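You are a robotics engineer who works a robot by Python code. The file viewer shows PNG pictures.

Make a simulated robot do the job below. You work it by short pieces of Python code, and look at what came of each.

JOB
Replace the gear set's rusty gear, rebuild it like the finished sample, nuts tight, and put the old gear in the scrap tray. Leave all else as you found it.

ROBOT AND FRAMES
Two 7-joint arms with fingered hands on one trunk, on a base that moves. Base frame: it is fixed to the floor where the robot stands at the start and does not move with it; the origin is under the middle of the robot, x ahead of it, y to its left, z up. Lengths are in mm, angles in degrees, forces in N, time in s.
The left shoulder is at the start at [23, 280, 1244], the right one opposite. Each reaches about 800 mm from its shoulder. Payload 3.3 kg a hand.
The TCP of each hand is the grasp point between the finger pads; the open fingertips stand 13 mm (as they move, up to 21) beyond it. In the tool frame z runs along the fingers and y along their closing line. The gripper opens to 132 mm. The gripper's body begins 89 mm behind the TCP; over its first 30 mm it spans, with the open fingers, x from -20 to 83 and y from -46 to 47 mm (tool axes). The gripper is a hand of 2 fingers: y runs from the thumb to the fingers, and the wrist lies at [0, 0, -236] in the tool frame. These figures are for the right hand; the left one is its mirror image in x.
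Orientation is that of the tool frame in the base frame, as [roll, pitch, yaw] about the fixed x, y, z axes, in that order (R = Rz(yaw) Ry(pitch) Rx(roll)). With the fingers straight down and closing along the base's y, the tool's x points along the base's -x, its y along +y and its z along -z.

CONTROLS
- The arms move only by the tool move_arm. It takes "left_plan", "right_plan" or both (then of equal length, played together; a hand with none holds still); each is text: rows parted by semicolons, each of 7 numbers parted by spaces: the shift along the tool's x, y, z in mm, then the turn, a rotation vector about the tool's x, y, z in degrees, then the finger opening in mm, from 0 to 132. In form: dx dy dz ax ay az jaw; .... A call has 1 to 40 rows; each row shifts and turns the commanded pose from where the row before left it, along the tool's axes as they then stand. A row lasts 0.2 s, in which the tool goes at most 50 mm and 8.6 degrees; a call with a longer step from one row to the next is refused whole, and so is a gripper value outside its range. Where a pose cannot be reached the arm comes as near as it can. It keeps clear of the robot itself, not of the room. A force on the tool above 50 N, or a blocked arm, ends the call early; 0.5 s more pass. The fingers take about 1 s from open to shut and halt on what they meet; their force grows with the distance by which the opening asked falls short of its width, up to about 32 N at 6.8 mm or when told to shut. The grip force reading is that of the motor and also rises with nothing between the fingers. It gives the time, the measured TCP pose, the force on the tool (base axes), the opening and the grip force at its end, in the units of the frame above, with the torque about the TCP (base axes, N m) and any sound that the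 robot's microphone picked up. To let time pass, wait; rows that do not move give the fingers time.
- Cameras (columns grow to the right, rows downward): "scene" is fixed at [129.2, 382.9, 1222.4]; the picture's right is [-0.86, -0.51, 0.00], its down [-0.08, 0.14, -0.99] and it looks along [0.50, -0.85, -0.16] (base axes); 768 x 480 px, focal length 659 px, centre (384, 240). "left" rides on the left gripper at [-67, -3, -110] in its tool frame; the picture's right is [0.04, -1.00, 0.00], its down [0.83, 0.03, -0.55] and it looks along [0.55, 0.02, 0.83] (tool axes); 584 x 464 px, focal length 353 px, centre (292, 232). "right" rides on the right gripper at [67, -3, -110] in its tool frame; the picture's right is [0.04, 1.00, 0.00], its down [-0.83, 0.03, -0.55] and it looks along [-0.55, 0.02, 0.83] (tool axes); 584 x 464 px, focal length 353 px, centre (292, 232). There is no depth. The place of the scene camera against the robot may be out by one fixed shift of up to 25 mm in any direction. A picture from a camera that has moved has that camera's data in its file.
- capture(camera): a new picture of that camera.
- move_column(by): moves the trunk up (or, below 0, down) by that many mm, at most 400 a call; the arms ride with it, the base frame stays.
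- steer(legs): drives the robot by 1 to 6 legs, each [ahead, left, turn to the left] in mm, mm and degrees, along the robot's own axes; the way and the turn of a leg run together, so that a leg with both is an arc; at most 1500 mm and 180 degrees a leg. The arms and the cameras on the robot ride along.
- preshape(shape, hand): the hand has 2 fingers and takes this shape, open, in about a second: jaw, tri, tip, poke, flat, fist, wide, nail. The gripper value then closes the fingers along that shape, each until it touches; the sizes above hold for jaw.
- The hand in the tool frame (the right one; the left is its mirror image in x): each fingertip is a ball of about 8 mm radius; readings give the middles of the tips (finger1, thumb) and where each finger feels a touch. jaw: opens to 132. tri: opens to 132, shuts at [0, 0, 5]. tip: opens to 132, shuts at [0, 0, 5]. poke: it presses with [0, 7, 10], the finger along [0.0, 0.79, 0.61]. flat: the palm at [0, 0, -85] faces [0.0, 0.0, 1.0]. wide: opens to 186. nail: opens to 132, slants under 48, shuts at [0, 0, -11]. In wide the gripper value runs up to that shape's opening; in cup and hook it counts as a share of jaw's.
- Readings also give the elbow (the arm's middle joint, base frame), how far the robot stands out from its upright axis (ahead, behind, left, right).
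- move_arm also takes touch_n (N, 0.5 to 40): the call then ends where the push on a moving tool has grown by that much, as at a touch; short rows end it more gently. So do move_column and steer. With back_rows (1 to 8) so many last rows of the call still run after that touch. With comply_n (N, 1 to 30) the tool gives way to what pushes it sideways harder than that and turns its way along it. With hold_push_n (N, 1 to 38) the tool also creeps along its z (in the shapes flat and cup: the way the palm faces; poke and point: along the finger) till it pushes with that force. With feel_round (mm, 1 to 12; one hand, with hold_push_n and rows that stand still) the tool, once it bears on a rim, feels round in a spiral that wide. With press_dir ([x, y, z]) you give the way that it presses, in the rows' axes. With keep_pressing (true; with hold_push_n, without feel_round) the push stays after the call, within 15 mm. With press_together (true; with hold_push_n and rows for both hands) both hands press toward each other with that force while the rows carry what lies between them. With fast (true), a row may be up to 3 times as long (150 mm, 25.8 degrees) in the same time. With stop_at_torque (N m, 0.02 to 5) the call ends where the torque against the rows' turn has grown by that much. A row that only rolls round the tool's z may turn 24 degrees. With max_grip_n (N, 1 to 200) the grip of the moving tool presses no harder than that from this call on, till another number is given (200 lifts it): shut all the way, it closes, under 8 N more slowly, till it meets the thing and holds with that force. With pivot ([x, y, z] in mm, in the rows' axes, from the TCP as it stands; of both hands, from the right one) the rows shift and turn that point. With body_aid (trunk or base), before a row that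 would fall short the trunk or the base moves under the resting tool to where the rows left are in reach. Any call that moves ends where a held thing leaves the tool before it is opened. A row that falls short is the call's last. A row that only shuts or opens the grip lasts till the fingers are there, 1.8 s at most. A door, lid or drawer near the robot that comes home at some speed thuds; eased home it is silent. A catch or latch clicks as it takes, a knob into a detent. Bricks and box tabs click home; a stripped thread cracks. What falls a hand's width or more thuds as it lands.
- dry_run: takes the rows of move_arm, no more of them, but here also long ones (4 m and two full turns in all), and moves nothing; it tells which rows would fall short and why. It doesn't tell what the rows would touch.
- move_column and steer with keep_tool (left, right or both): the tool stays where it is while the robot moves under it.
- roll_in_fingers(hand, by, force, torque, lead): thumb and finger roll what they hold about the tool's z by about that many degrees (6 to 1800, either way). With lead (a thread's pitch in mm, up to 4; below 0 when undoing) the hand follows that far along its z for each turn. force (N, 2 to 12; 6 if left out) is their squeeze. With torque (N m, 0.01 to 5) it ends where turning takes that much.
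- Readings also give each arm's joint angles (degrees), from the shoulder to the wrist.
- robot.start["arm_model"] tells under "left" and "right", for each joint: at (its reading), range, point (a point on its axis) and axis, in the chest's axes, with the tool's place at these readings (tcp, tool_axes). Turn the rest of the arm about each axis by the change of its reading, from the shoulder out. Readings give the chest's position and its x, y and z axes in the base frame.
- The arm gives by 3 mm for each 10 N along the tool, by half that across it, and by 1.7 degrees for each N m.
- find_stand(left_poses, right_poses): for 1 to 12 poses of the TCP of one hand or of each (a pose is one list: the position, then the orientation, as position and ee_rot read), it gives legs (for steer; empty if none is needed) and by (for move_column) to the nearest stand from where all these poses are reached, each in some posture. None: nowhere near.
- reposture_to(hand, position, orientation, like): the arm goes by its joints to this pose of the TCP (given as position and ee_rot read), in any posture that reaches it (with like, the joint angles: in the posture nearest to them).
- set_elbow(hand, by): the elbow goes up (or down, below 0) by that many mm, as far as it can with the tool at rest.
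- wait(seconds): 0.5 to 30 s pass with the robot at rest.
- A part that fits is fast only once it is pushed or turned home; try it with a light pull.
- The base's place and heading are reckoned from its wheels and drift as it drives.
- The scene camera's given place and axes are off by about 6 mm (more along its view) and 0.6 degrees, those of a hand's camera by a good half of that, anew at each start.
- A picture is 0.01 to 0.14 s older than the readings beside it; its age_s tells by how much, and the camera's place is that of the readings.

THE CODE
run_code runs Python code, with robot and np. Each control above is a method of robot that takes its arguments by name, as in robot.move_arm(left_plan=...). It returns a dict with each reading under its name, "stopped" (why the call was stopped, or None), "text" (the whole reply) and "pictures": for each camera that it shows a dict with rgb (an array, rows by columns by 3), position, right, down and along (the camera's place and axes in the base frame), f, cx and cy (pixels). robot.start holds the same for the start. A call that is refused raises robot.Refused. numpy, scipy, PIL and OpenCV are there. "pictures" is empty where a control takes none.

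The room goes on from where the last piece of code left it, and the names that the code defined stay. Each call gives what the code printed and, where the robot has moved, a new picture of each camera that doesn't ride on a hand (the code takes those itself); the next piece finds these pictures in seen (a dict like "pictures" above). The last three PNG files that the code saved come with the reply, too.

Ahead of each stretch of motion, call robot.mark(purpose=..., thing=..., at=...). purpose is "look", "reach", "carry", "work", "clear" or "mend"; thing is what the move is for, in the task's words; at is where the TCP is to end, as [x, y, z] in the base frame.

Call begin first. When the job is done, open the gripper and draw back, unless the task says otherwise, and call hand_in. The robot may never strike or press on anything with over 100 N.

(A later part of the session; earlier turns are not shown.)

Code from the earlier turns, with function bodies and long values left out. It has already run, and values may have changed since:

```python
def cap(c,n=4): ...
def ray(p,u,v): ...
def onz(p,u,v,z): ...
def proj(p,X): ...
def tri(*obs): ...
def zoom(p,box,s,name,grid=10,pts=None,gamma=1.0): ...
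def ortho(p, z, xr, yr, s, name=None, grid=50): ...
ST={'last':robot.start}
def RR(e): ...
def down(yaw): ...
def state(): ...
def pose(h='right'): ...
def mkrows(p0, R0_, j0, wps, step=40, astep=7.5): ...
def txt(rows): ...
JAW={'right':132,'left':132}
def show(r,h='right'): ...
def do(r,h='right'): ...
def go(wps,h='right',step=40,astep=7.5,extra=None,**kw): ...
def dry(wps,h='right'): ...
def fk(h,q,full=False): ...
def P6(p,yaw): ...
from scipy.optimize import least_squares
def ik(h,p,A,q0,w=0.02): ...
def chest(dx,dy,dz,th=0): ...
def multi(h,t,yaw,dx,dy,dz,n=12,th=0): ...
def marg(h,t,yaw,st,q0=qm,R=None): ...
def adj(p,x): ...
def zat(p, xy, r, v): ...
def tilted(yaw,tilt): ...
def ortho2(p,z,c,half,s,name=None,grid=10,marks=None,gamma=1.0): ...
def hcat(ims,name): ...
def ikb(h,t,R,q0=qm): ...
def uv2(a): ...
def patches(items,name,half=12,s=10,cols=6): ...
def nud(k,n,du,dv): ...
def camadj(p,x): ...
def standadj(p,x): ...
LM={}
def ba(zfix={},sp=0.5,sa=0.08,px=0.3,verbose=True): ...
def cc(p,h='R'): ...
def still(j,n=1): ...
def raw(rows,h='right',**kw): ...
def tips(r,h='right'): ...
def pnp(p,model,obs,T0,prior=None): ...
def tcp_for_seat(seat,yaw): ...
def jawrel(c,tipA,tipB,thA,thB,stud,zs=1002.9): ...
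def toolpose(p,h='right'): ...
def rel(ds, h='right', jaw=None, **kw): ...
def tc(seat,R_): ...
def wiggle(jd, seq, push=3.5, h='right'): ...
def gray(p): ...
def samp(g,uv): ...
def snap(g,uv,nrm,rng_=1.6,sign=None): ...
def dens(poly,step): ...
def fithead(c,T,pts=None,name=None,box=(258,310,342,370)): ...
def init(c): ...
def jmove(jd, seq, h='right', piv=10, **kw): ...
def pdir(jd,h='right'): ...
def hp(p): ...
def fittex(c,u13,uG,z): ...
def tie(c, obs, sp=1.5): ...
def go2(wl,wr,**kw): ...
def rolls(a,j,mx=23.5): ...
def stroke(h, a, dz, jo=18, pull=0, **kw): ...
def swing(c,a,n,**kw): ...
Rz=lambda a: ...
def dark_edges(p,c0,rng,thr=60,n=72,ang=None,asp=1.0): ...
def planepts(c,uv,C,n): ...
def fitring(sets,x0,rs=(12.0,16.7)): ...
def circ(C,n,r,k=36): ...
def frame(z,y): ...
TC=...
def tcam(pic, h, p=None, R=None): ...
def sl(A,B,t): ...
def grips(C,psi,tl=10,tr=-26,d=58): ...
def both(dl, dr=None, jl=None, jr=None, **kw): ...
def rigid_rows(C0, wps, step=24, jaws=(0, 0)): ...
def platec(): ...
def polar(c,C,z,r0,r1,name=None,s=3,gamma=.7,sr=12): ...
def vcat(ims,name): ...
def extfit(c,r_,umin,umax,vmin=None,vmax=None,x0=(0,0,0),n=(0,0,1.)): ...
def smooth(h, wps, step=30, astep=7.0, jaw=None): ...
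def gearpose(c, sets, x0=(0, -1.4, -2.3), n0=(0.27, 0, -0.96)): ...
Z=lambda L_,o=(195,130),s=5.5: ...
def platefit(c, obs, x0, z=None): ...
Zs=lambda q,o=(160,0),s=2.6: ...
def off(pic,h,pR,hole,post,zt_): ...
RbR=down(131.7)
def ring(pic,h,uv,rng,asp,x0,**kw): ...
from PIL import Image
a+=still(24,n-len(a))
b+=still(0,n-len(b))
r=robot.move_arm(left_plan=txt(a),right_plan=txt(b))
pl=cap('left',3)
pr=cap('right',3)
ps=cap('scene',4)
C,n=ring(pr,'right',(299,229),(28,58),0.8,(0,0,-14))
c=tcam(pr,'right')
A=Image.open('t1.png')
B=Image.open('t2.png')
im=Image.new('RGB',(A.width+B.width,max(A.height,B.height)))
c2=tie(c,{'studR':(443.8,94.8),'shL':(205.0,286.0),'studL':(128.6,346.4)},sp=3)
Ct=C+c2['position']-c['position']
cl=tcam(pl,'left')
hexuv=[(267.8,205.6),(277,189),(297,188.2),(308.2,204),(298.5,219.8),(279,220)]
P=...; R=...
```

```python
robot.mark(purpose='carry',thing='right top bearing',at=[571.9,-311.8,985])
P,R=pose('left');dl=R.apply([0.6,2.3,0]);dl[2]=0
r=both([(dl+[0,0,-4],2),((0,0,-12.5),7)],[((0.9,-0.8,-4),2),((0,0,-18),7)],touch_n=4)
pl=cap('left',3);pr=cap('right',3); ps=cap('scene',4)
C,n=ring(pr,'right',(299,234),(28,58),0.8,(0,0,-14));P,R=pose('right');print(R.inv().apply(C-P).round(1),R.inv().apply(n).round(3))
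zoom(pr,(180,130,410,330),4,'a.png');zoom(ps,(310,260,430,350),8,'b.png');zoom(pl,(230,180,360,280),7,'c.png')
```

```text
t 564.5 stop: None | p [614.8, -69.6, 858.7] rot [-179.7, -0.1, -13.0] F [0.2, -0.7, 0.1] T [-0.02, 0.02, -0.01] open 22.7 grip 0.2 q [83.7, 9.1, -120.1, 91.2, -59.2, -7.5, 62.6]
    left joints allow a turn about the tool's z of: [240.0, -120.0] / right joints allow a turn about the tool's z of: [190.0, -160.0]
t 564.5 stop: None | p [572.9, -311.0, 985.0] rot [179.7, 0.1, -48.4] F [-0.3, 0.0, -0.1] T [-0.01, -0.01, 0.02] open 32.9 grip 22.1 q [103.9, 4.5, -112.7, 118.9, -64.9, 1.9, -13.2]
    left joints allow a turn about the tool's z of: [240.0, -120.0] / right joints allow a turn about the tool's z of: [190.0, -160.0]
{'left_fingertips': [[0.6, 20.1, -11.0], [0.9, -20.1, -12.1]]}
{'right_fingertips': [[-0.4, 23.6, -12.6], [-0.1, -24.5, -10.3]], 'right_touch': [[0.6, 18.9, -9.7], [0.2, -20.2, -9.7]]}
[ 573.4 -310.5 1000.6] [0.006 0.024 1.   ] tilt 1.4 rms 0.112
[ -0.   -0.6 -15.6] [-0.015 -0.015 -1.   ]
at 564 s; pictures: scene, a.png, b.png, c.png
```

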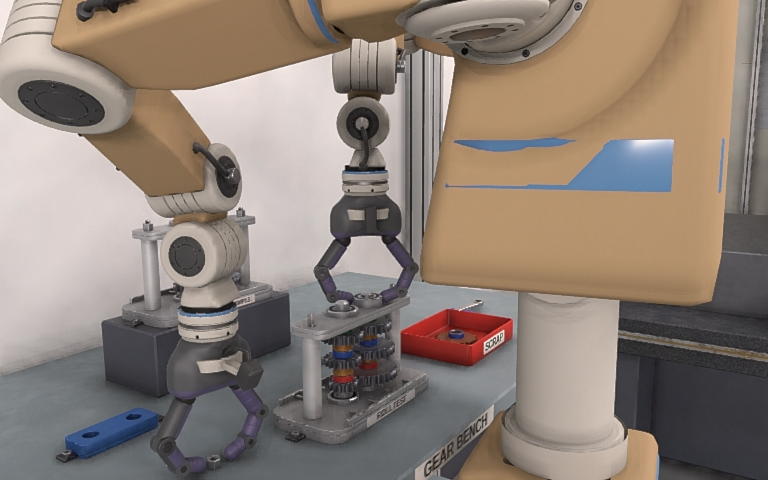

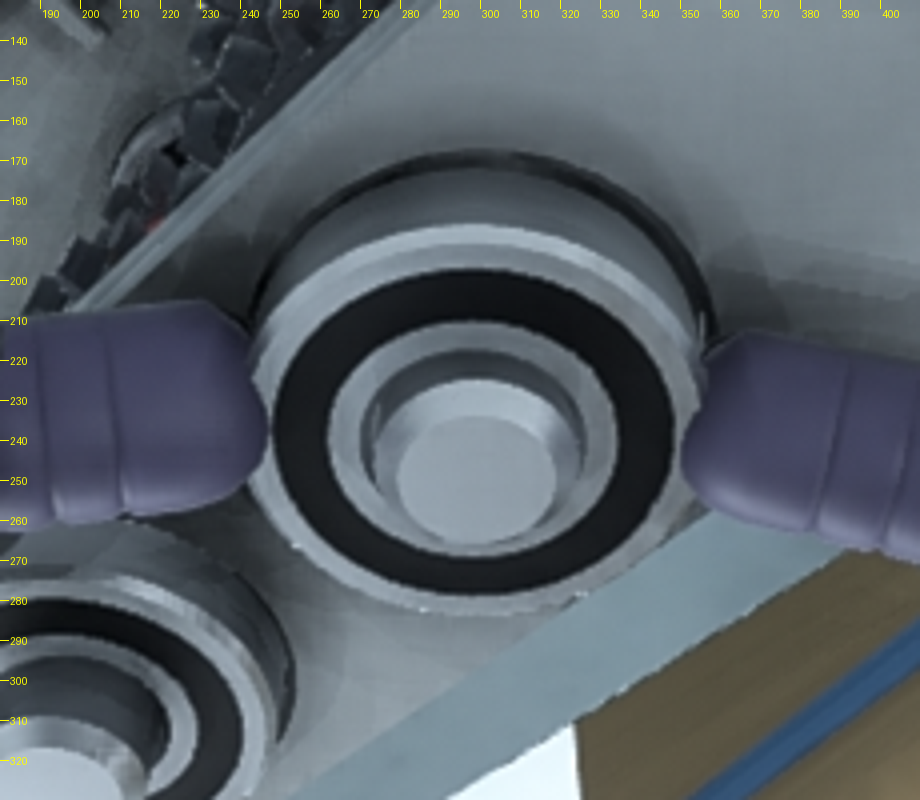

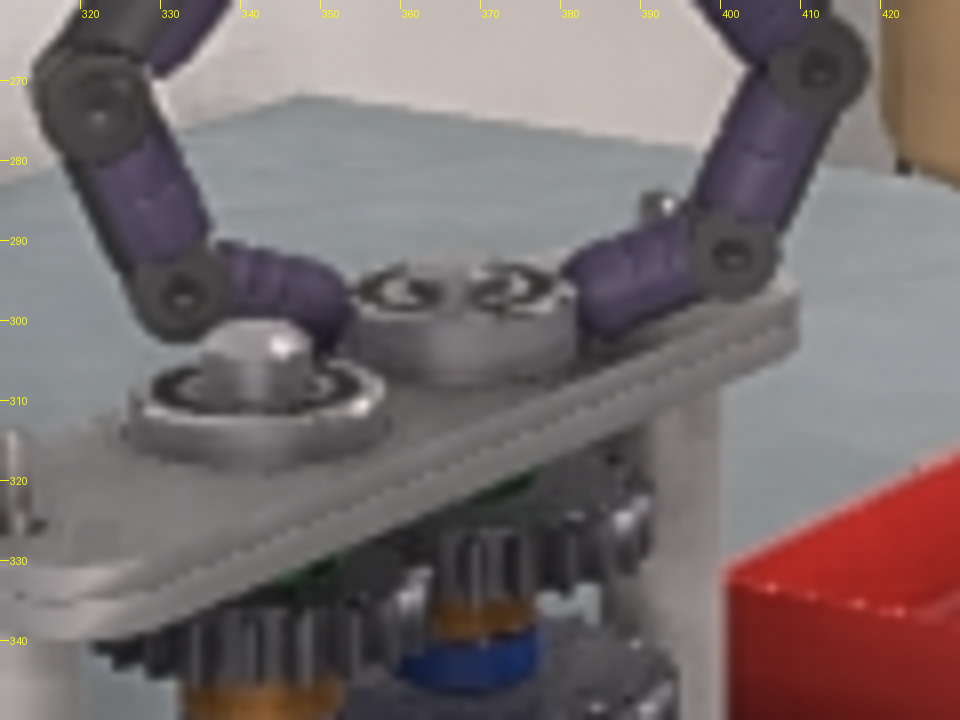

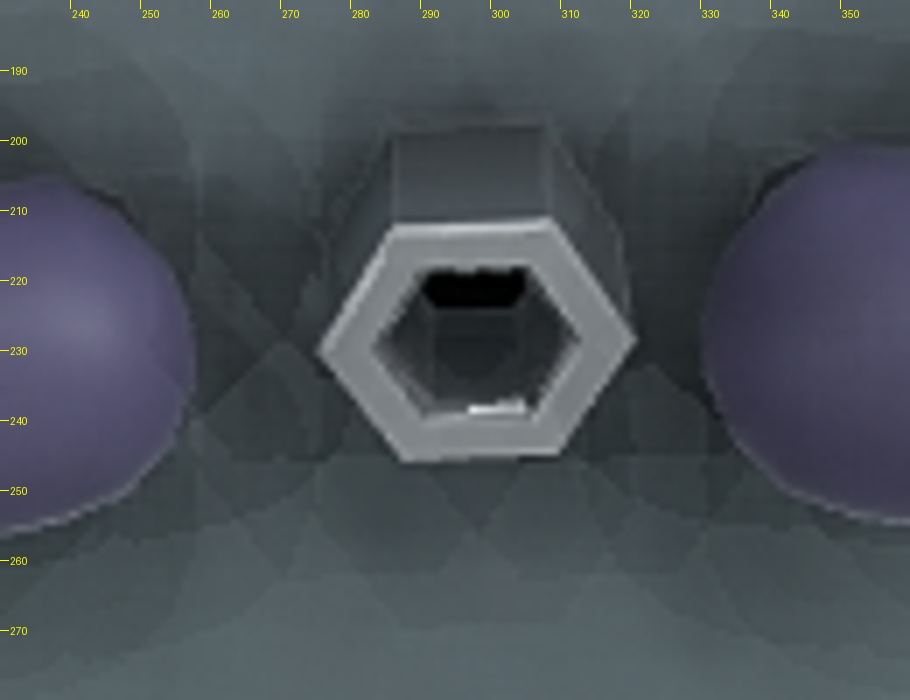

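```python
robot.mark(purpose='clear',thing='right top bearing',at=[572.9,-311,988])
r=rel([((0,0,1.2),1),((0,0,2),2)],'right',jaw=47)
pr=cap('right',3); ps=cap('scene',4)
C,n=ring(pr,'right',(299,224),(28,58),0.8,(0,0,-9))
robot.mark(purpose='reach',thing='left nut',at=[615,-68.6,857.5])
r=raw([[0,-1.0,0,0,0,0,24]]+still(24,1)+still(0,3),'left',hold_push_n=3,max_grip_n=9);tips(r,'left')
pl=cap('left',3)
zoom(pr,(180,130,410,330),4,'a.png');zoom(ps,(310,260,430,350),8,'b.png');zoom(pl,(230,180,360,280),7,'c.png')
```

```text
t 565.4 stop: None | p [573.6, -313.2, 987.8] rot [179.8, 0.1, -48.4] F [0.3, -0.4, 0.3] T [0.02, 0.01, 0.08] open 48.6 grip 0.1 q [104.3, 4.8, -112.4, 119.1, -65.0, 2.4, -13.3]
    right joints allow a turn about the tool's z of: [190.0, -160.0]
[ 572.7 -312.8  996.2] [ 0.008 -0.006  1.   ] tilt 0.6 rms 0.585
t 568.0 stop: None | p [616.2, -68.7, 855.2] rot [-179.7, -0.1, -13.0] F [-0.7, 0.3, 2.9] T [-0.01, 0.01, 0.02] open 9.7 grip 8.5 q [83.4, 9.2, -120.2, 90.7, -58.9, -7.6, 62.1]
    left joints allow a turn about the tool's z of: [240.0, -120.0]
{'left_fingertips': [[0.2, 10.7, -12.2], [0.6, -13.8, -12.4]], 'left_touch': [[0.9, 5.9, -9.5], [-0.5, -8.0, -11.9]]}
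at 568 s; pictures: scene, a.png, b.png, c.png
```

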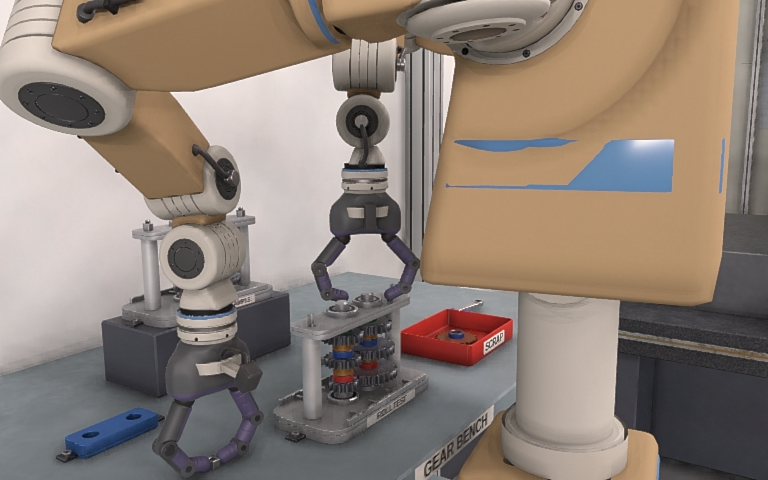

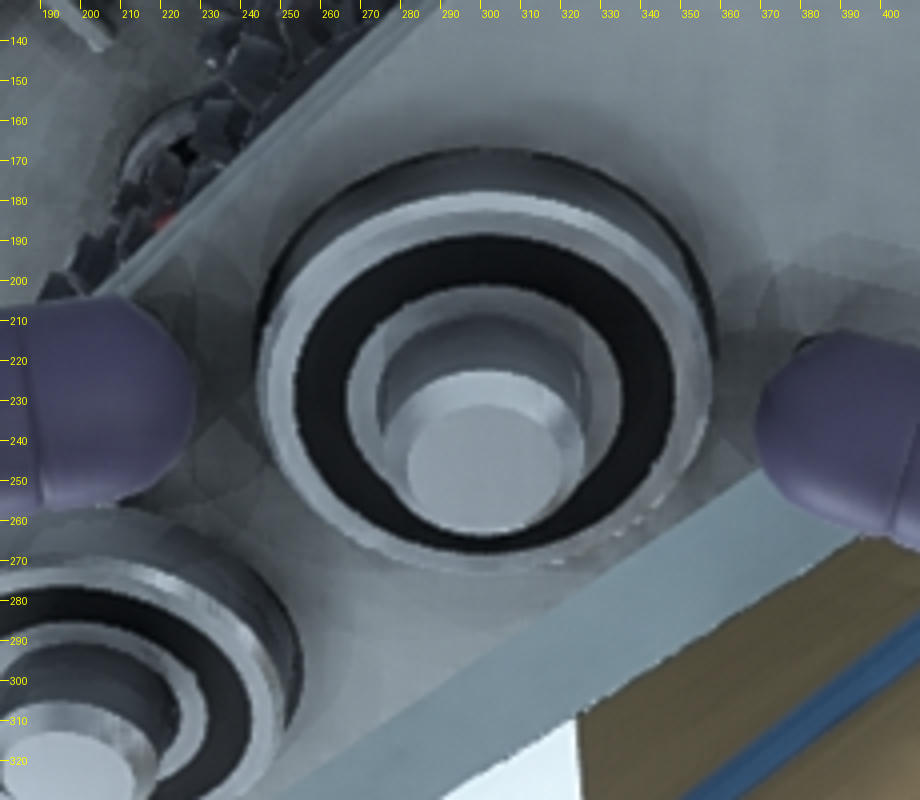

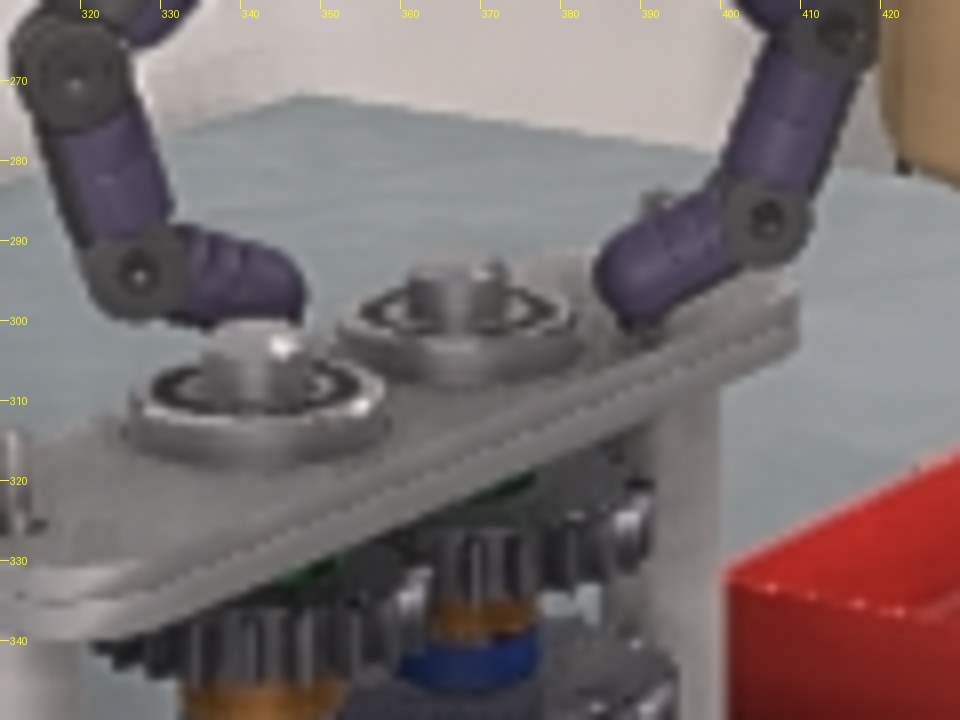

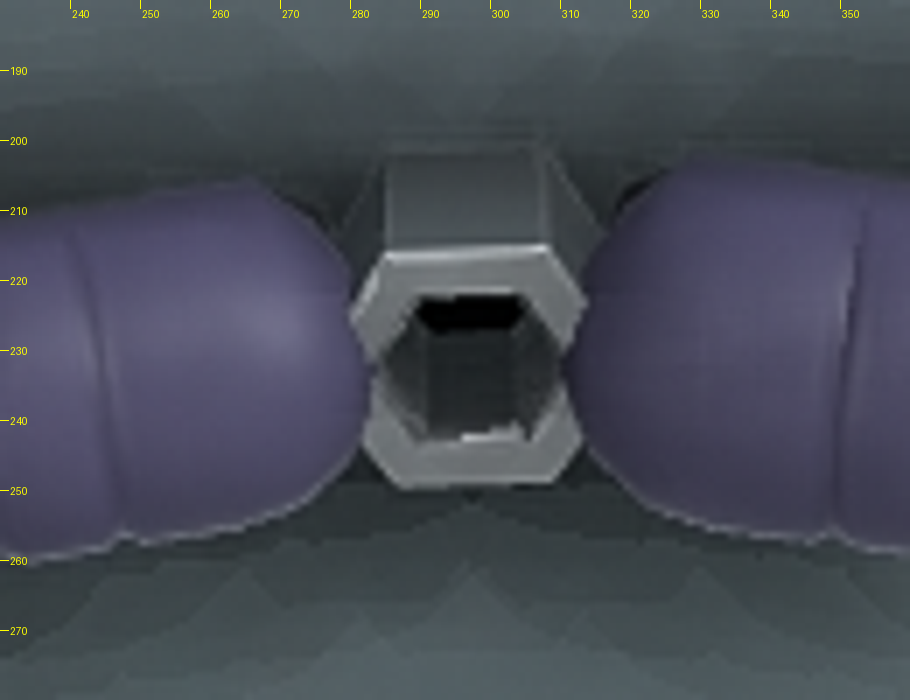

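```python
def hexfit(pic,h,uvs,idx,x0=(0,0,-12.),r=7.5,a0=0):
    # uvs: seen top corners; idx: their numbers round the hexagon (tool frame, from +y, about +z)
    c=TC[h];uvs=np.array(uvs,float);idx=np.array(idx)
    def f(x):
        an=np.radians(90+60*idx+x[3]);X=np.c_[x[0]+r*np.cos(an),x[1]+r*np.sin(an),np.full(len(idx),x[2])]
        return (proj(c,X)-uvs).ravel()
    s=least_squares(f,np.r_[x0,a0]+.01);print('nut top in tool',s.x.round(2),'res',s.fun.round(1));return s.x
print(proj(TC['left'],[[7.5*np.cos(np.radians(90+60*i)),7.5*np.sin(np.radians(90+60*i)),-12] for i in range(6)]).round())
print(proj(TC['right'],[[7.5*np.cos(np.radians(90+60*i)),7.5*np.sin(np.radians(90+60*i)),-12] for i in range(6)]).round())
NL=hexfit(pl,'left',[(284.8,216.2),(308,214.8),(309.5,248.7),(287,249.8)],[1,2,4,5])
pl_,Rl=pose('left');pr_,Rr=pose('right')
RS=down(236.6)
tg=LM['studL']+[0,0,14.5]-RS.apply(NL[:3]);print(tg)
a=[[0,0,-8,0,0,0,0]]*2
sv=ST['last']
a=smooth('left',[(pl_+[0,0,30],down(168)),((612,-85,975),down(195)),((598,-150,1026),down(222)),(tg+[1,3,12],RS),(tg,RS)],step=26)
b=smooth('right',[(pr_+[0,0,36],RbR,47),((650,-350,1030),down(158),36),((695,-380,965),down(186),26),((699.5,-383,905),down(195),24),((699.5,-383,876),down(195),24)],step=28)
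print(len(a),len(b))
n=max(len(a),len(b));a+=still(0,n-len(a));b+=still(24,n-len(b))
print(robot.dry_run(left_plan=txt(a),right_plan=txt(b))['text'])
```

```text
[[268. 233.]
 [278. 216.]
 [302. 215.]
 [314. 232.]
 [303. 248.]
 [281. 249.]]
[[322. 236.]
 [310. 251.]
 [288. 250.]
 [278. 234.]
 [290. 219.]
 [312. 219.]]
nut top in tool [ -1.26  -2.14 -14.28  -0.85] res [-0.4  0.   0.4  0.2  0.  -0.1  0.  -0.2]
[ 581.003 -196.571 1002.263]
14 15
every row is in reach
left fingertips at the last pose, as now bent (base frame): [[589.0, -203.0, 1015.0], [568.0, -189.0, 1014.0]]
right fingertips at the last pose, as now bent (base frame): [[707.0, -412.0, 889.0], [690.0, -351.0, 890.0]]
at 568 s; pictures: scene
```

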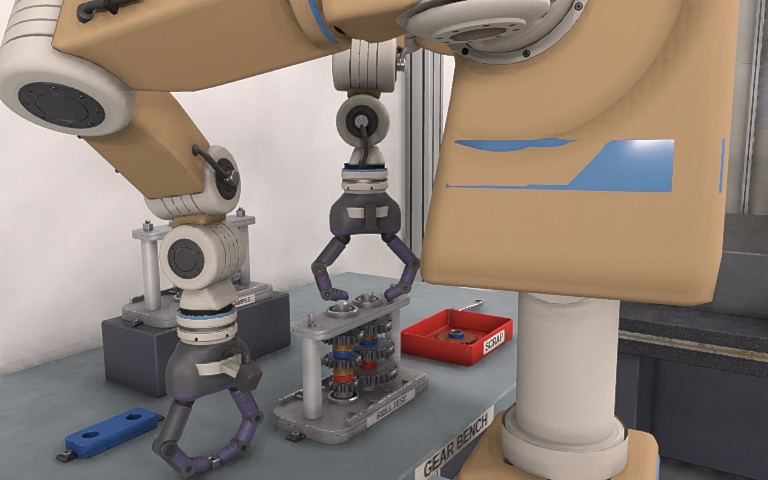

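```python
robot.mark(purpose='carry',thing='left nut',at=[581,-196.6,1002.3])
r=robot.move_arm(left_plan=txt(a),right_plan=txt(b));JAW['right']=24;do(r,'left');show(r,'right')
pl=cap('left',3); pr=cap('right',3); ps=cap('scene',4)
Image.fromarray(np.hstack([pl['rgb'],pr['rgb']])).save('a.png')
zoom(ps,(275,280,355,340),11,'b.png')
c=tcam(pl,'left');zoom(pl,(235,165,365,275),8,'c.png',pts=[proj(c,LM['studL']),proj(c,LM['studL']+[0,0,-13.3])])
```

```text
t 572.1 stop: None | p [581.3, -196.4, 1002.9] rot [179.8, -0.1, 56.2] F [-0.3, -0.6, -0.9] T [-0.04, -0.02, 0.01] open 9.0 grip 9.3 q [102.8, -8.8, -106.5, 99.4, -69.9, 8.9, 158.0]
    left joints allow a turn about the tool's z of: [160.0, -20.0] / right joints allow a turn about the tool's z of: [300.0, -60.0]
t 572.1 stop: None | p [700.6, -382.8, 878.0] rot [179.9, -0.4, 15.3] F [-0.5, 0.6, -0.4] T [-0.03, 0.01, -0.03] open 23.9 grip 0.1 q [91.3, 12.7, -128.2, 86.7, -52.0, 2.4, -114.3]
    left joints allow a turn about the tool's z of: [160.0, -20.0] / right joints allow a turn about the tool's z of: [300.0, -60.0]
at 572 s; pictures: scene, a.png, b.png, c.png
```

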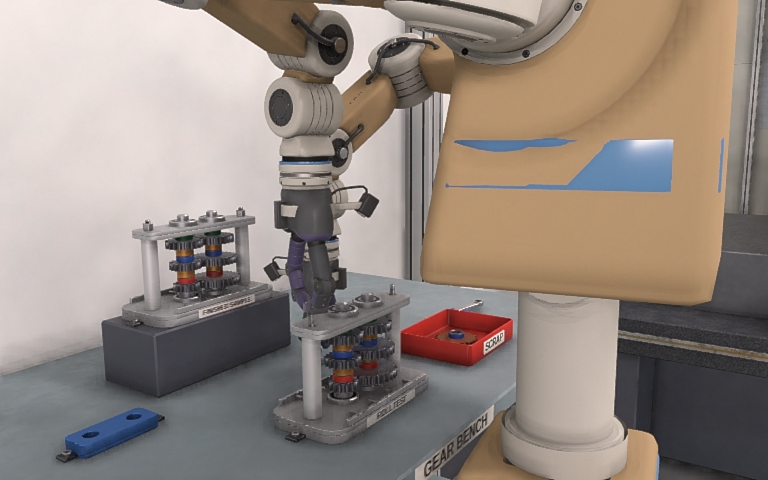

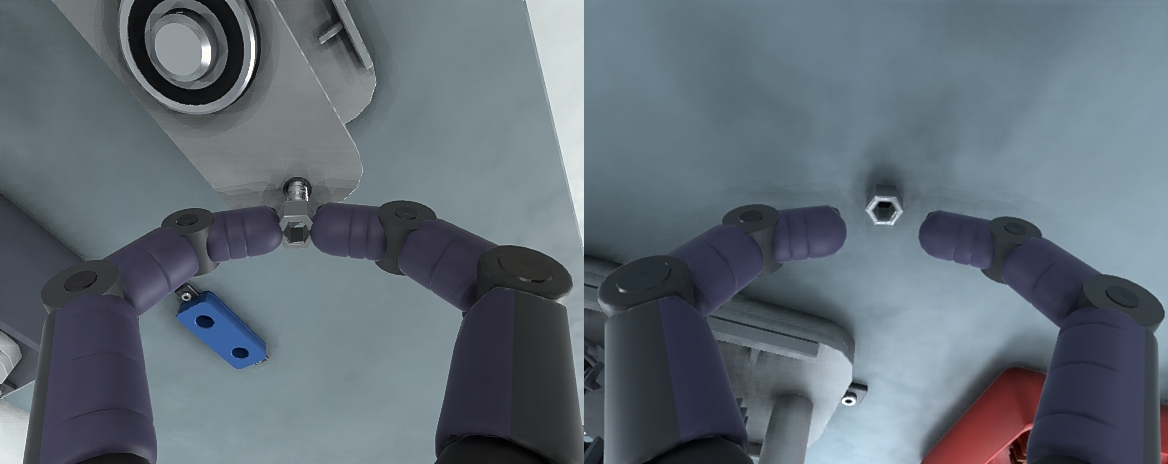

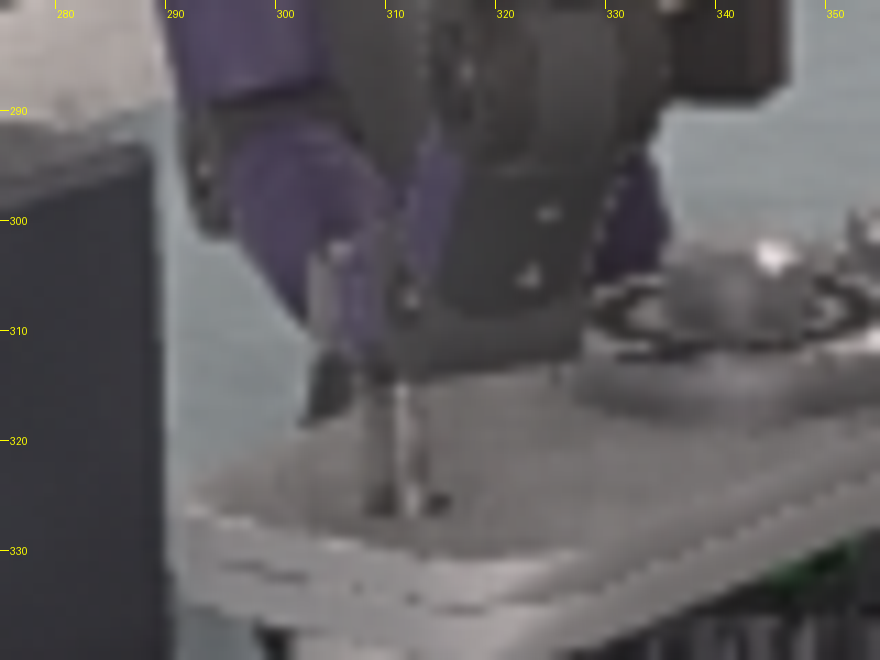

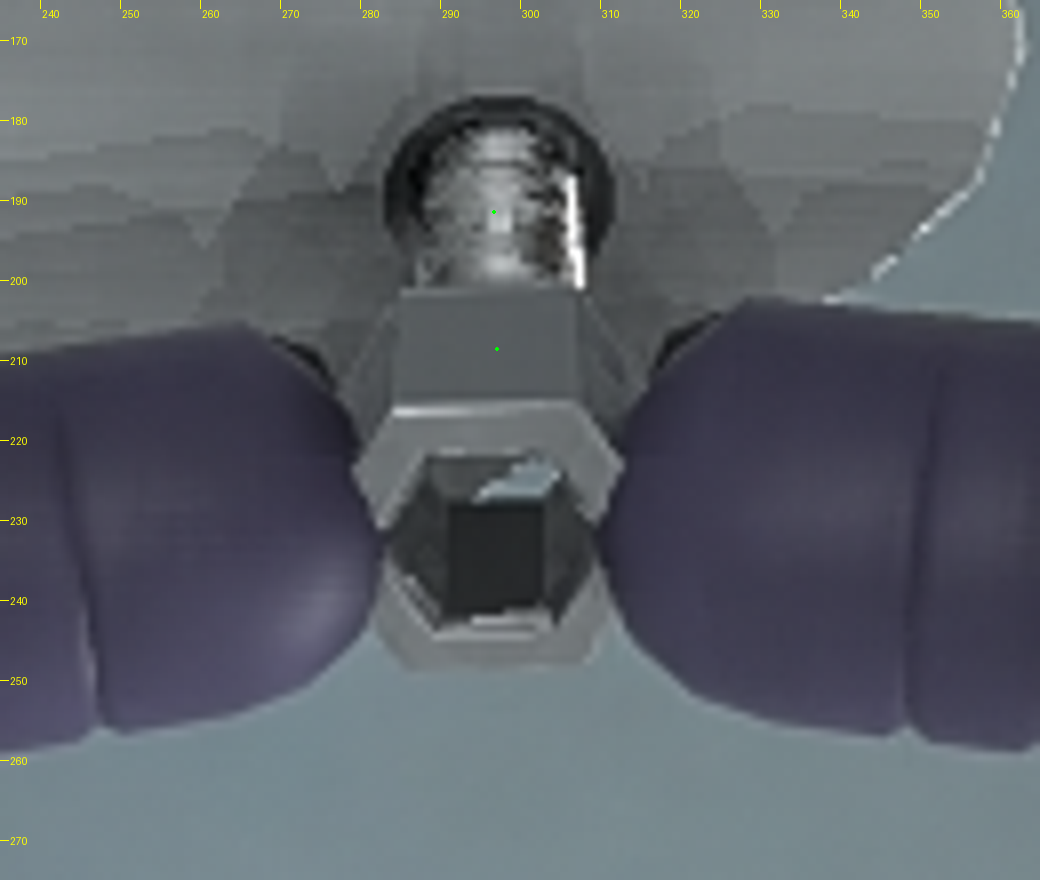

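```python
NL=hexfit(pl,'left',[(284,216),(307.2,214.7),(308.7,248),(286,249)],[1,2,4,5])
P,R=pose('left');N=P+R.apply(NL[:3]);print(N,N-LM['studL'])
print('hole',onz(c,297.4,189.6,988.7), 'shL pred',proj(c,LM['shL']))
zoom(pl,(130,5,230,95),6,'a.png',pts=[proj(c,LM['shL'])])
zoom(pr,(250,165,350,255),8,'b.png')
print(robot.dry_run(left_plan=txt([[0,0,12,0,0,0,0]]+rolls(300,0)))['text'])
```

```text
nut top in tool [ -0.67  -1.86 -13.1   -0.65] res [-0.3 -0.1  0.2  0.1 -0.2 -0.   0.2 -0. ]
[ 579.332 -195.911 1015.988] [ 0.813  0.536 13.949]
hole [ 577.82  -196.956  988.7  ] shL pred [178.429  50.531]
every row is in reach
left fingertips at the last pose, as now bent (base frame): [[589.0, -192.0, 1002.0], [567.0, -203.0, 1002.0]]
at 572 s; pictures: scene, a.png, b.png
```

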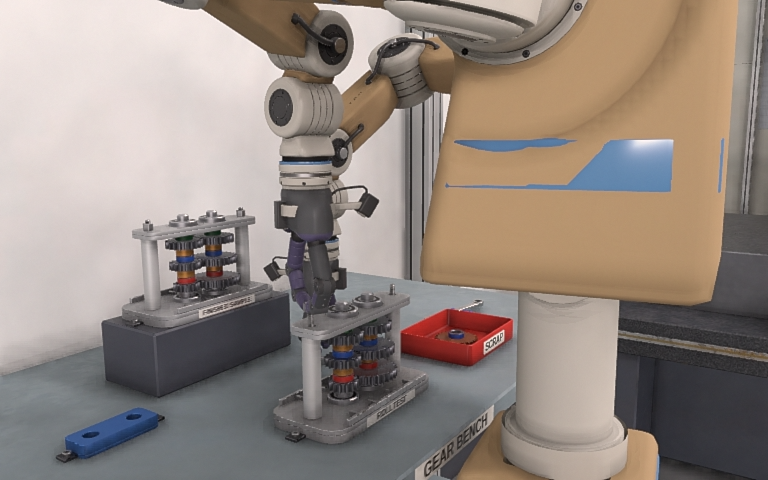

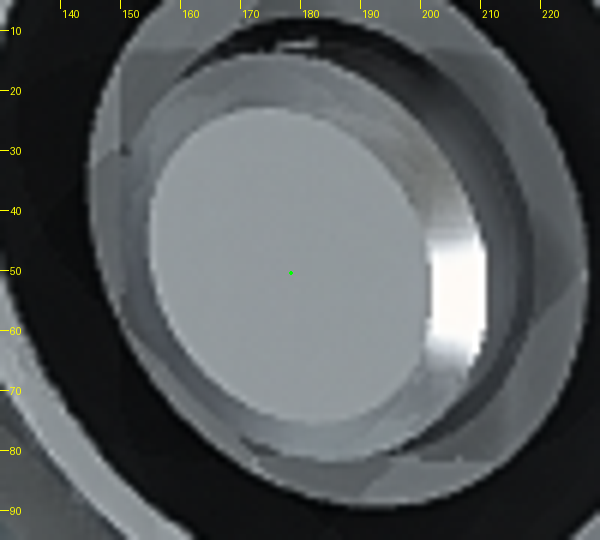

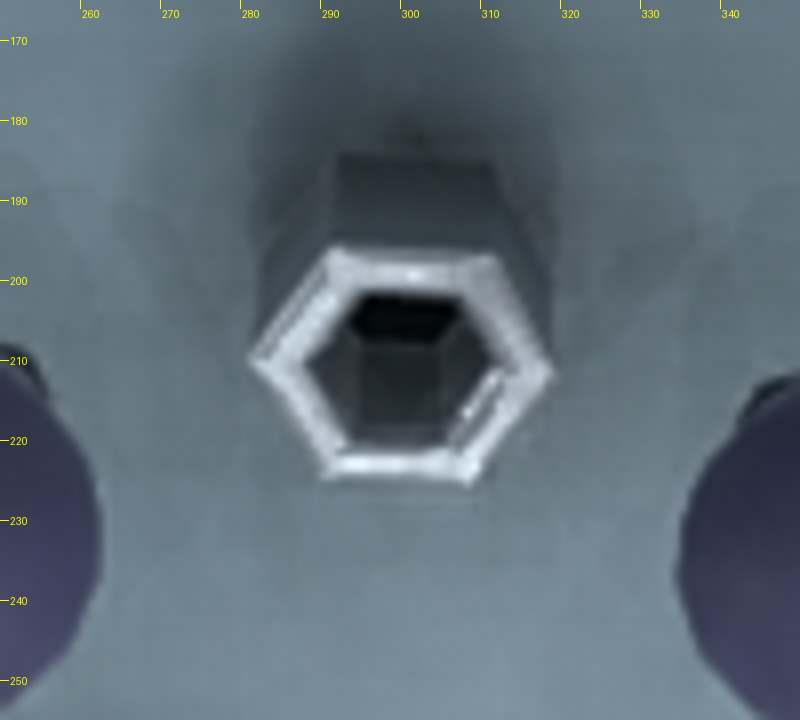

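```python
cr=tcam(pr,'right');hexuv=[(281.5,210),(291.5,196.3),(311,197.5),(319,211.3),(309,225),(290.3,224.3)]
P,R=pose('right')
for z in (868,869,870):
    H=np.array([onz(cr,u,v,z) for u,v in hexuv]);print(z,H.mean(0).round(1),np.linalg.norm(H-H.mean(0),axis=1).round(2),R.inv().apply(H.mean(0)-P).round(1))
H=np.array([onz(cr,u,v,869) for u,v in hexuv]).mean(0)
dr=H-(P+R.apply([0,-0.6,-11]));dr[2]=0;print(dr)
robot.mark(purpose='carry',thing='left nut',at=[580.2,-197.1,990])
r=both([((-1.1,-0.7,-2),2),((0,0,-6),3),((0,0,-7.5),5)],[(dr+[0,0,-8],2),((0,0,-11),3),((0,0,0),5)],touch_n=3)
pl=cap('left',3);pr=cap('right',3); ps=cap('scene',4)
zoom(pl,(235,165,365,275),7,'a.png');zoom(ps,(275,280,355,340),11,'b.png');zoom(pr,(235,180,365,280),7,'c.png')
```

```text
868 [ 697.7 -384.1  868. ] [7.52 7.42 7.28 7.41 7.5  7.47] [-3.3  0.4 10. ]
869 [ 698.2 -383.9  869. ] [7.46 7.36 7.22 7.35 7.44 7.41] [-2.7  0.4  9. ]
870 [ 698.7 -383.7  870. ] [7.4  7.3  7.16 7.29 7.38 7.35] [-2.1  0.4  8. ]
[-2.168 -1.669  0.   ]
t 574.8 stop: stopped in row 10 (left hand): the force on the tool changed by as much as was asked; the commanded pose now lies on the row's line, as far along as the tool got | p [579.3, -196.8, 988.5] rot [179.8, 0.0, 56.2] F [1.6, 1.8, 0.2] T [-0.05, 0.01, 0.0] open 9.7 grip 8.5 q [100.8, -9.4, -107.9, 98.5, -69.1, 7.1, 157.6]
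    left joints allow a turn about the tool's z of: [150.0, -20.0] / right joints allow a turn about the tool's z of: [310.0, -60.0] / stopped in row 10 (left hand): the force on the tool changed by as much as was asked; the commanded pose now lies on the row's line, as far along as the tool got
t 574.8 stop: stopped in row 10 (left hand): the force on the tool changed by as much as was asked; the commanded pose now lies on the row's line, as far along as the tool got | p [696.9, -382.6, 858.3] rot [179.9, -0.4, 15.3] F [0.1, 0.0, -0.7] T [0.0, -0.04, -0.01] open 23.9 grip 0.1 q [86.6, 13.5, -125.2, 83.8, -53.6, -0.6, -117.5]
    left joints allow a turn about the tool's z of: [150.0, -20.0] / right joints allow a turn about the tool's z of: [310.0, -60.0] / stopped in row 10 (left hand): the force on the tool changed by as much as was asked; the commanded pose now lies on the row's line, as far along as the tool got
{'left_fingertips': [[0.1, 11.4, -11.9], [0.6, -13.8, -12.4]], 'left_touch': [[-0.4, 4.5, -10.8], [-0.2, -7.3, -12.4]]}
{'right_fingertips': [[0.0, 19.9, -9.6], [0.5, -21.2, -11.1]]}
at 575 s; pictures: scene, a.png, b.png, c.png
```

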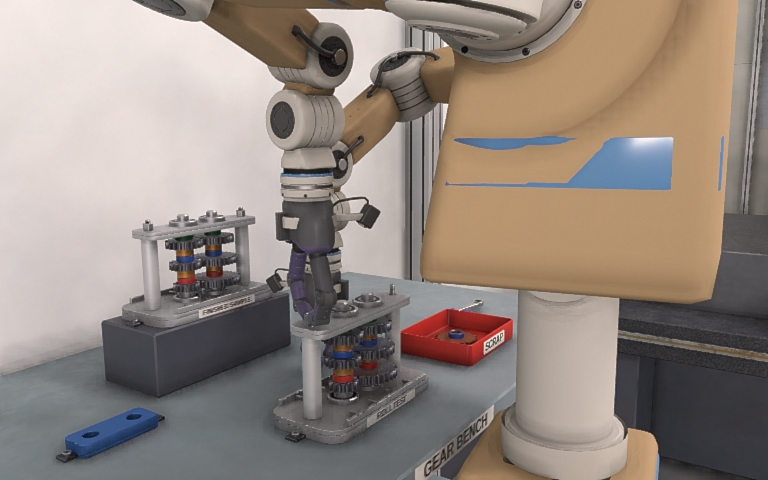

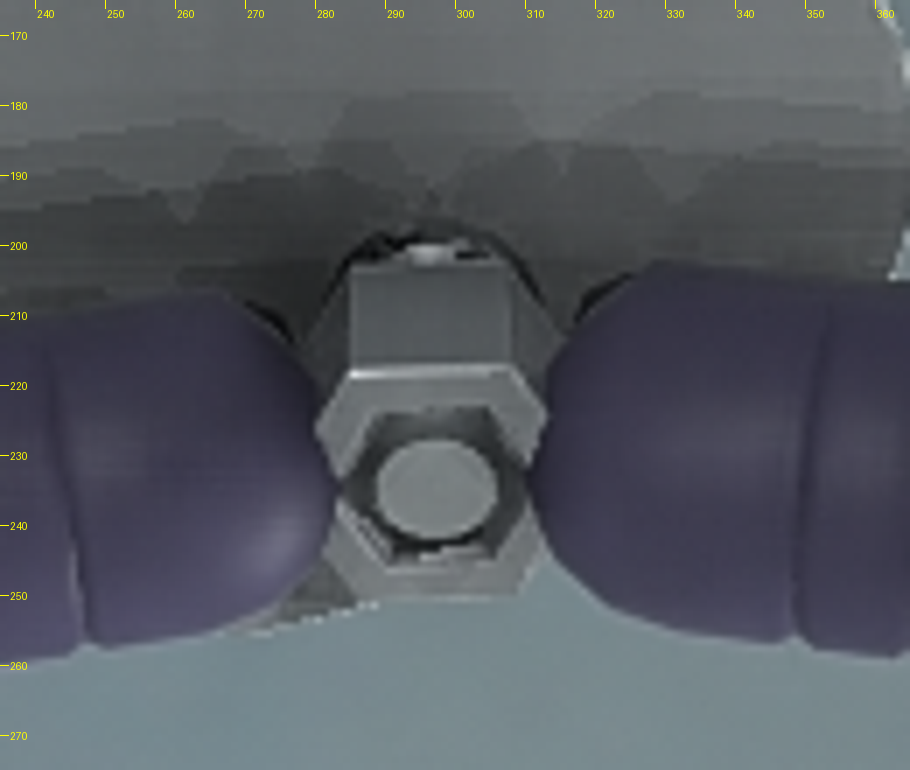

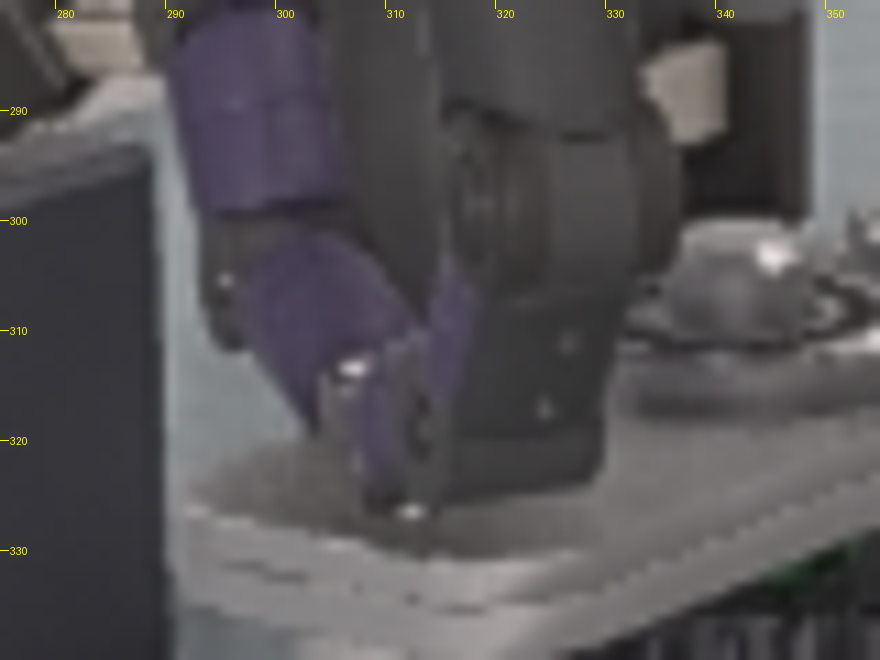

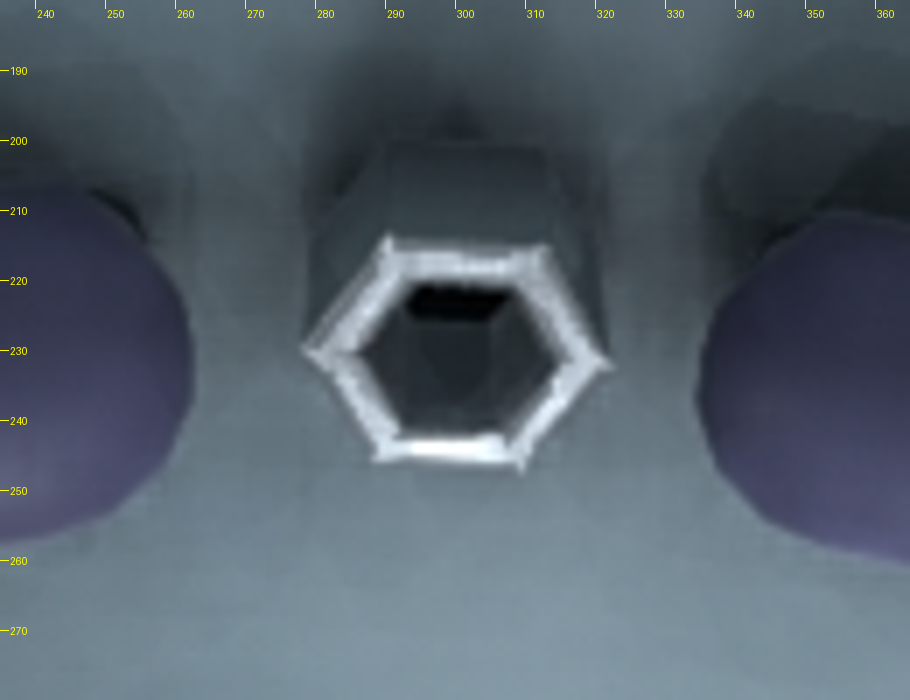

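```python
robot.mark(purpose='reach',thing='right nut',at=[698.2,-382.3,857])
r=raw([[1.3,0.2,0,0,0,0,24]]+still(24,1)+still(0,3),'right',hold_push_n=3,max_grip_n=9);tips(r,'right')
pr=cap('right',3);zoom(pr,(235,180,365,280),7,'c.png')
robot.mark(purpose='work',thing='left nut',at=[580,-196.3,987.5])
r=raw([[0.5,-0.8,0,0,0,0,0]]+rolls(300,0),'left',hold_push_n=2,stop_at_torque=0.15);tips(r,'left')
pl=cap('left',3);ps=cap('scene',4)
zoom(pl,(235,165,365,275),7,'a.png');zoom(ps,(275,280,355,340),11,'b.png')
```

```text
t 576.8 stop: None | p [698.9, -382.5, 855.5] rot [179.9, -0.4, 15.3] F [1.1, -0.9, 3.8] T [-0.03, -0.01, 0.02] open 9.2 grip 8.7 q [86.1, 13.1, -125.4, 82.7, -53.3, -0.3, -118.0]
    right joints allow a turn about the tool's z of: [310.0, -60.0]
{'right_fingertips': [[-0.6, 11.4, -11.3], [-0.5, -13.4, -11.8]], 'right_touch': [[0.2, 6.0, -8.7], [-0.3, -9.2, -10.1]]}
t 579.4 stop: stopped in row 11 (left hand): the arm was blocked (arm near the robot's body); the commanded pose is now the measured one | p [577.2, -195.6, 987.3] rot [179.7, 0.2, -135.8] F [0.3, 1.3, 0.5] T [-0.02, 0.0, 0.04] open 10.1 grip 8.6 q [116.5, -16.8, -126.3, 102.2, -42.7, 16.1, -24.6]
    left joints allow a turn about the tool's z of: [0.0, -210.0] / stops so far: 1 / stopped in row 11 (left hand): the arm was blocked (arm near the robot's body); the commanded pose is now the measured one
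{'left_fingertips': [[0.1, 11.8, -11.7], [-0.3, -12.8, -12.4]], 'left_touch': [[1.7, 6.2, -10.6], [-0.1, -6.5, -12.1]]}
at 579 s; pictures: scene, c.png, a.png, b.png
```

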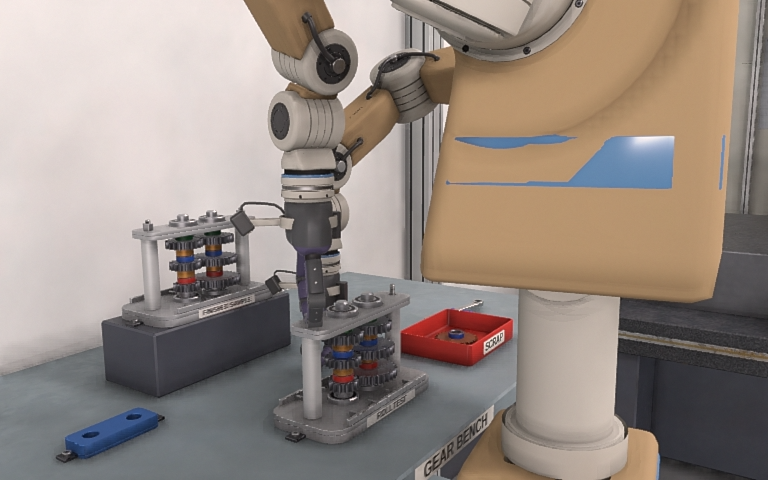

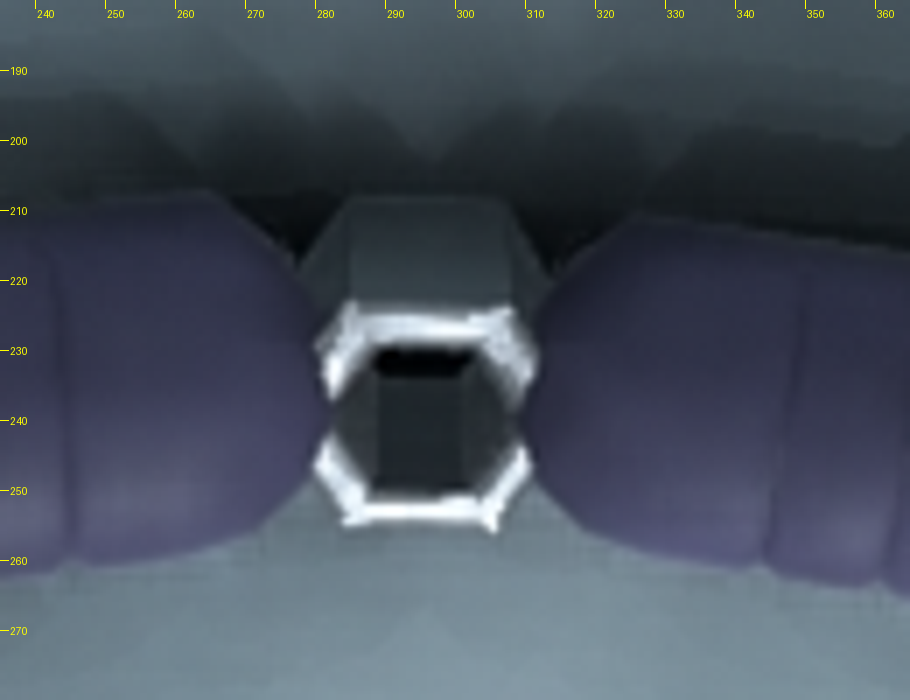

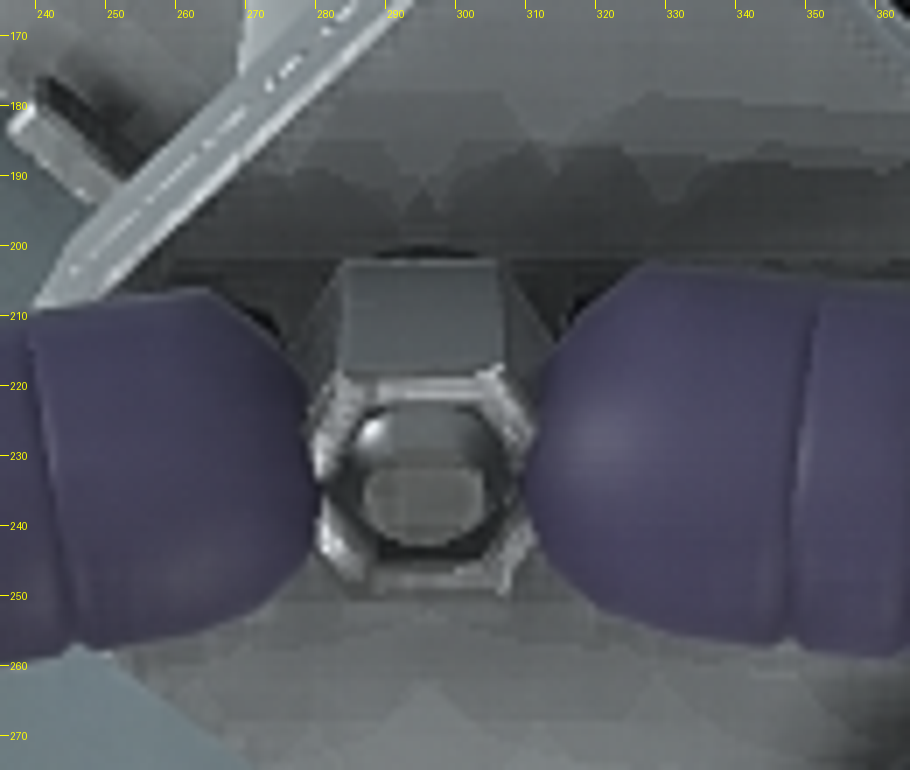

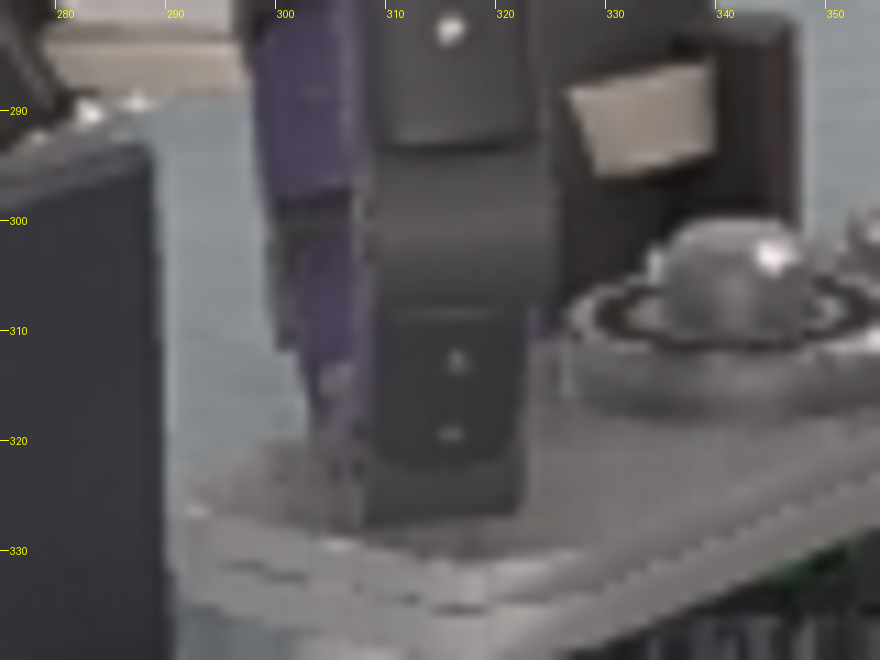

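```python
print(ST['last']['text'])
NR=hexfit(pr,'right',[(285,223.8),(307.3,224.5),(305,255),(284.3,254.5)],[4,5,1,2])
pr_,Rr=pose('right');RS2=down(195)
NR0=np.array([-0.2,-1.8,-13.0])
tg=LM['studR']+[0,0,14.5]-RS2.apply(NR0);print(tg)
b=smooth('right',[(pr_+[0,0,30],RS2),((685,-386,975),RS2),((625,-380,1026),RS2),(tg+[4,0,12],RS2),(tg,RS2)],step=26)
print(len(b));print(robot.dry_run(right_plan=txt(b))['text'])
```

```text
clock: 579.4
left_position: [577.2, -195.6, 987.3]
left_ee_rot: [179.7, 0.2, -135.8]
left_force: [0.3, 1.3, 0.5]
left_wrist_torque: [-0.02, 0.0, 0.04]
left_opening: 10.1
left_gripper_force: 8.6
left_shape: nail
left_fingertips: [[0.1, 11.8, -11.7], [-0.3, -12.8, -12.4]]
left_touch: [[1.7, 6.2, -10.6], [-0.1, -6.5, -12.1]]
left_joint angles: [116.5, -16.8, -126.3, 102.2, -42.7, 16.1, -24.6]
left_elbow: [537.8, -41.6, 1427.4]
right_position: [698.9, -382.6, 855.6]
right_ee_rot: [179.9, -0.4, 15.3]
right_force: [0.3, -0.2, 1.7]
right_wrist_torque: [0.0, -0.03, -0.01]
right_opening: 9.2
right_gripper_force: 9.2
right_shape: nail
right_fingertips: [[-0.1, 11.4, -11.4], [-0.5, -13.4, -11.8]]
right_touch: [[-0.2, 6.2, -10.2], [-0.2, -9.7, -11.5]]
right_joint angles: [86.1, 13.0, -125.4, 82.5, -53.3, -0.2, -118.1]
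right_elbow: [629.3, -529.2, 1286.1]
left joints allow a turn about the tool's z of: [0.0, -210.0]
trunk travel left (down, up): [-602.0, 159.0]
robot x, y, heading: [289.9, -246.8, 6.0]
stands out: [484.0, 307.0, 344.0, 397.0]
chest position: [293.6, -242.9, 1319.8]
chest axes: [[0.994, 0.1088, -0.0084], [-0.1088, 0.9941, 0.0007], [0.0084, 0.0002, 1.0]]
stops so far: 1
stopped in row 11 (left hand): the arm was blocked (arm near the robot's body); the commanded pose is now the measured one
nut top in tool [ -2.78  -1.48 -10.89  -0.31] res [ 0.  -0.  -0.1  0.   0.1  0.1 -0.1 -0.1]
[ 568.998 -374.109 1003.894]
13
every row is in reach
right fingertips at the last pose, as now bent (base frame): [[572.0, -385.0, 1016.0], [565.0, -361.0, 1016.0]]
at 579 s; pictures: scene
```

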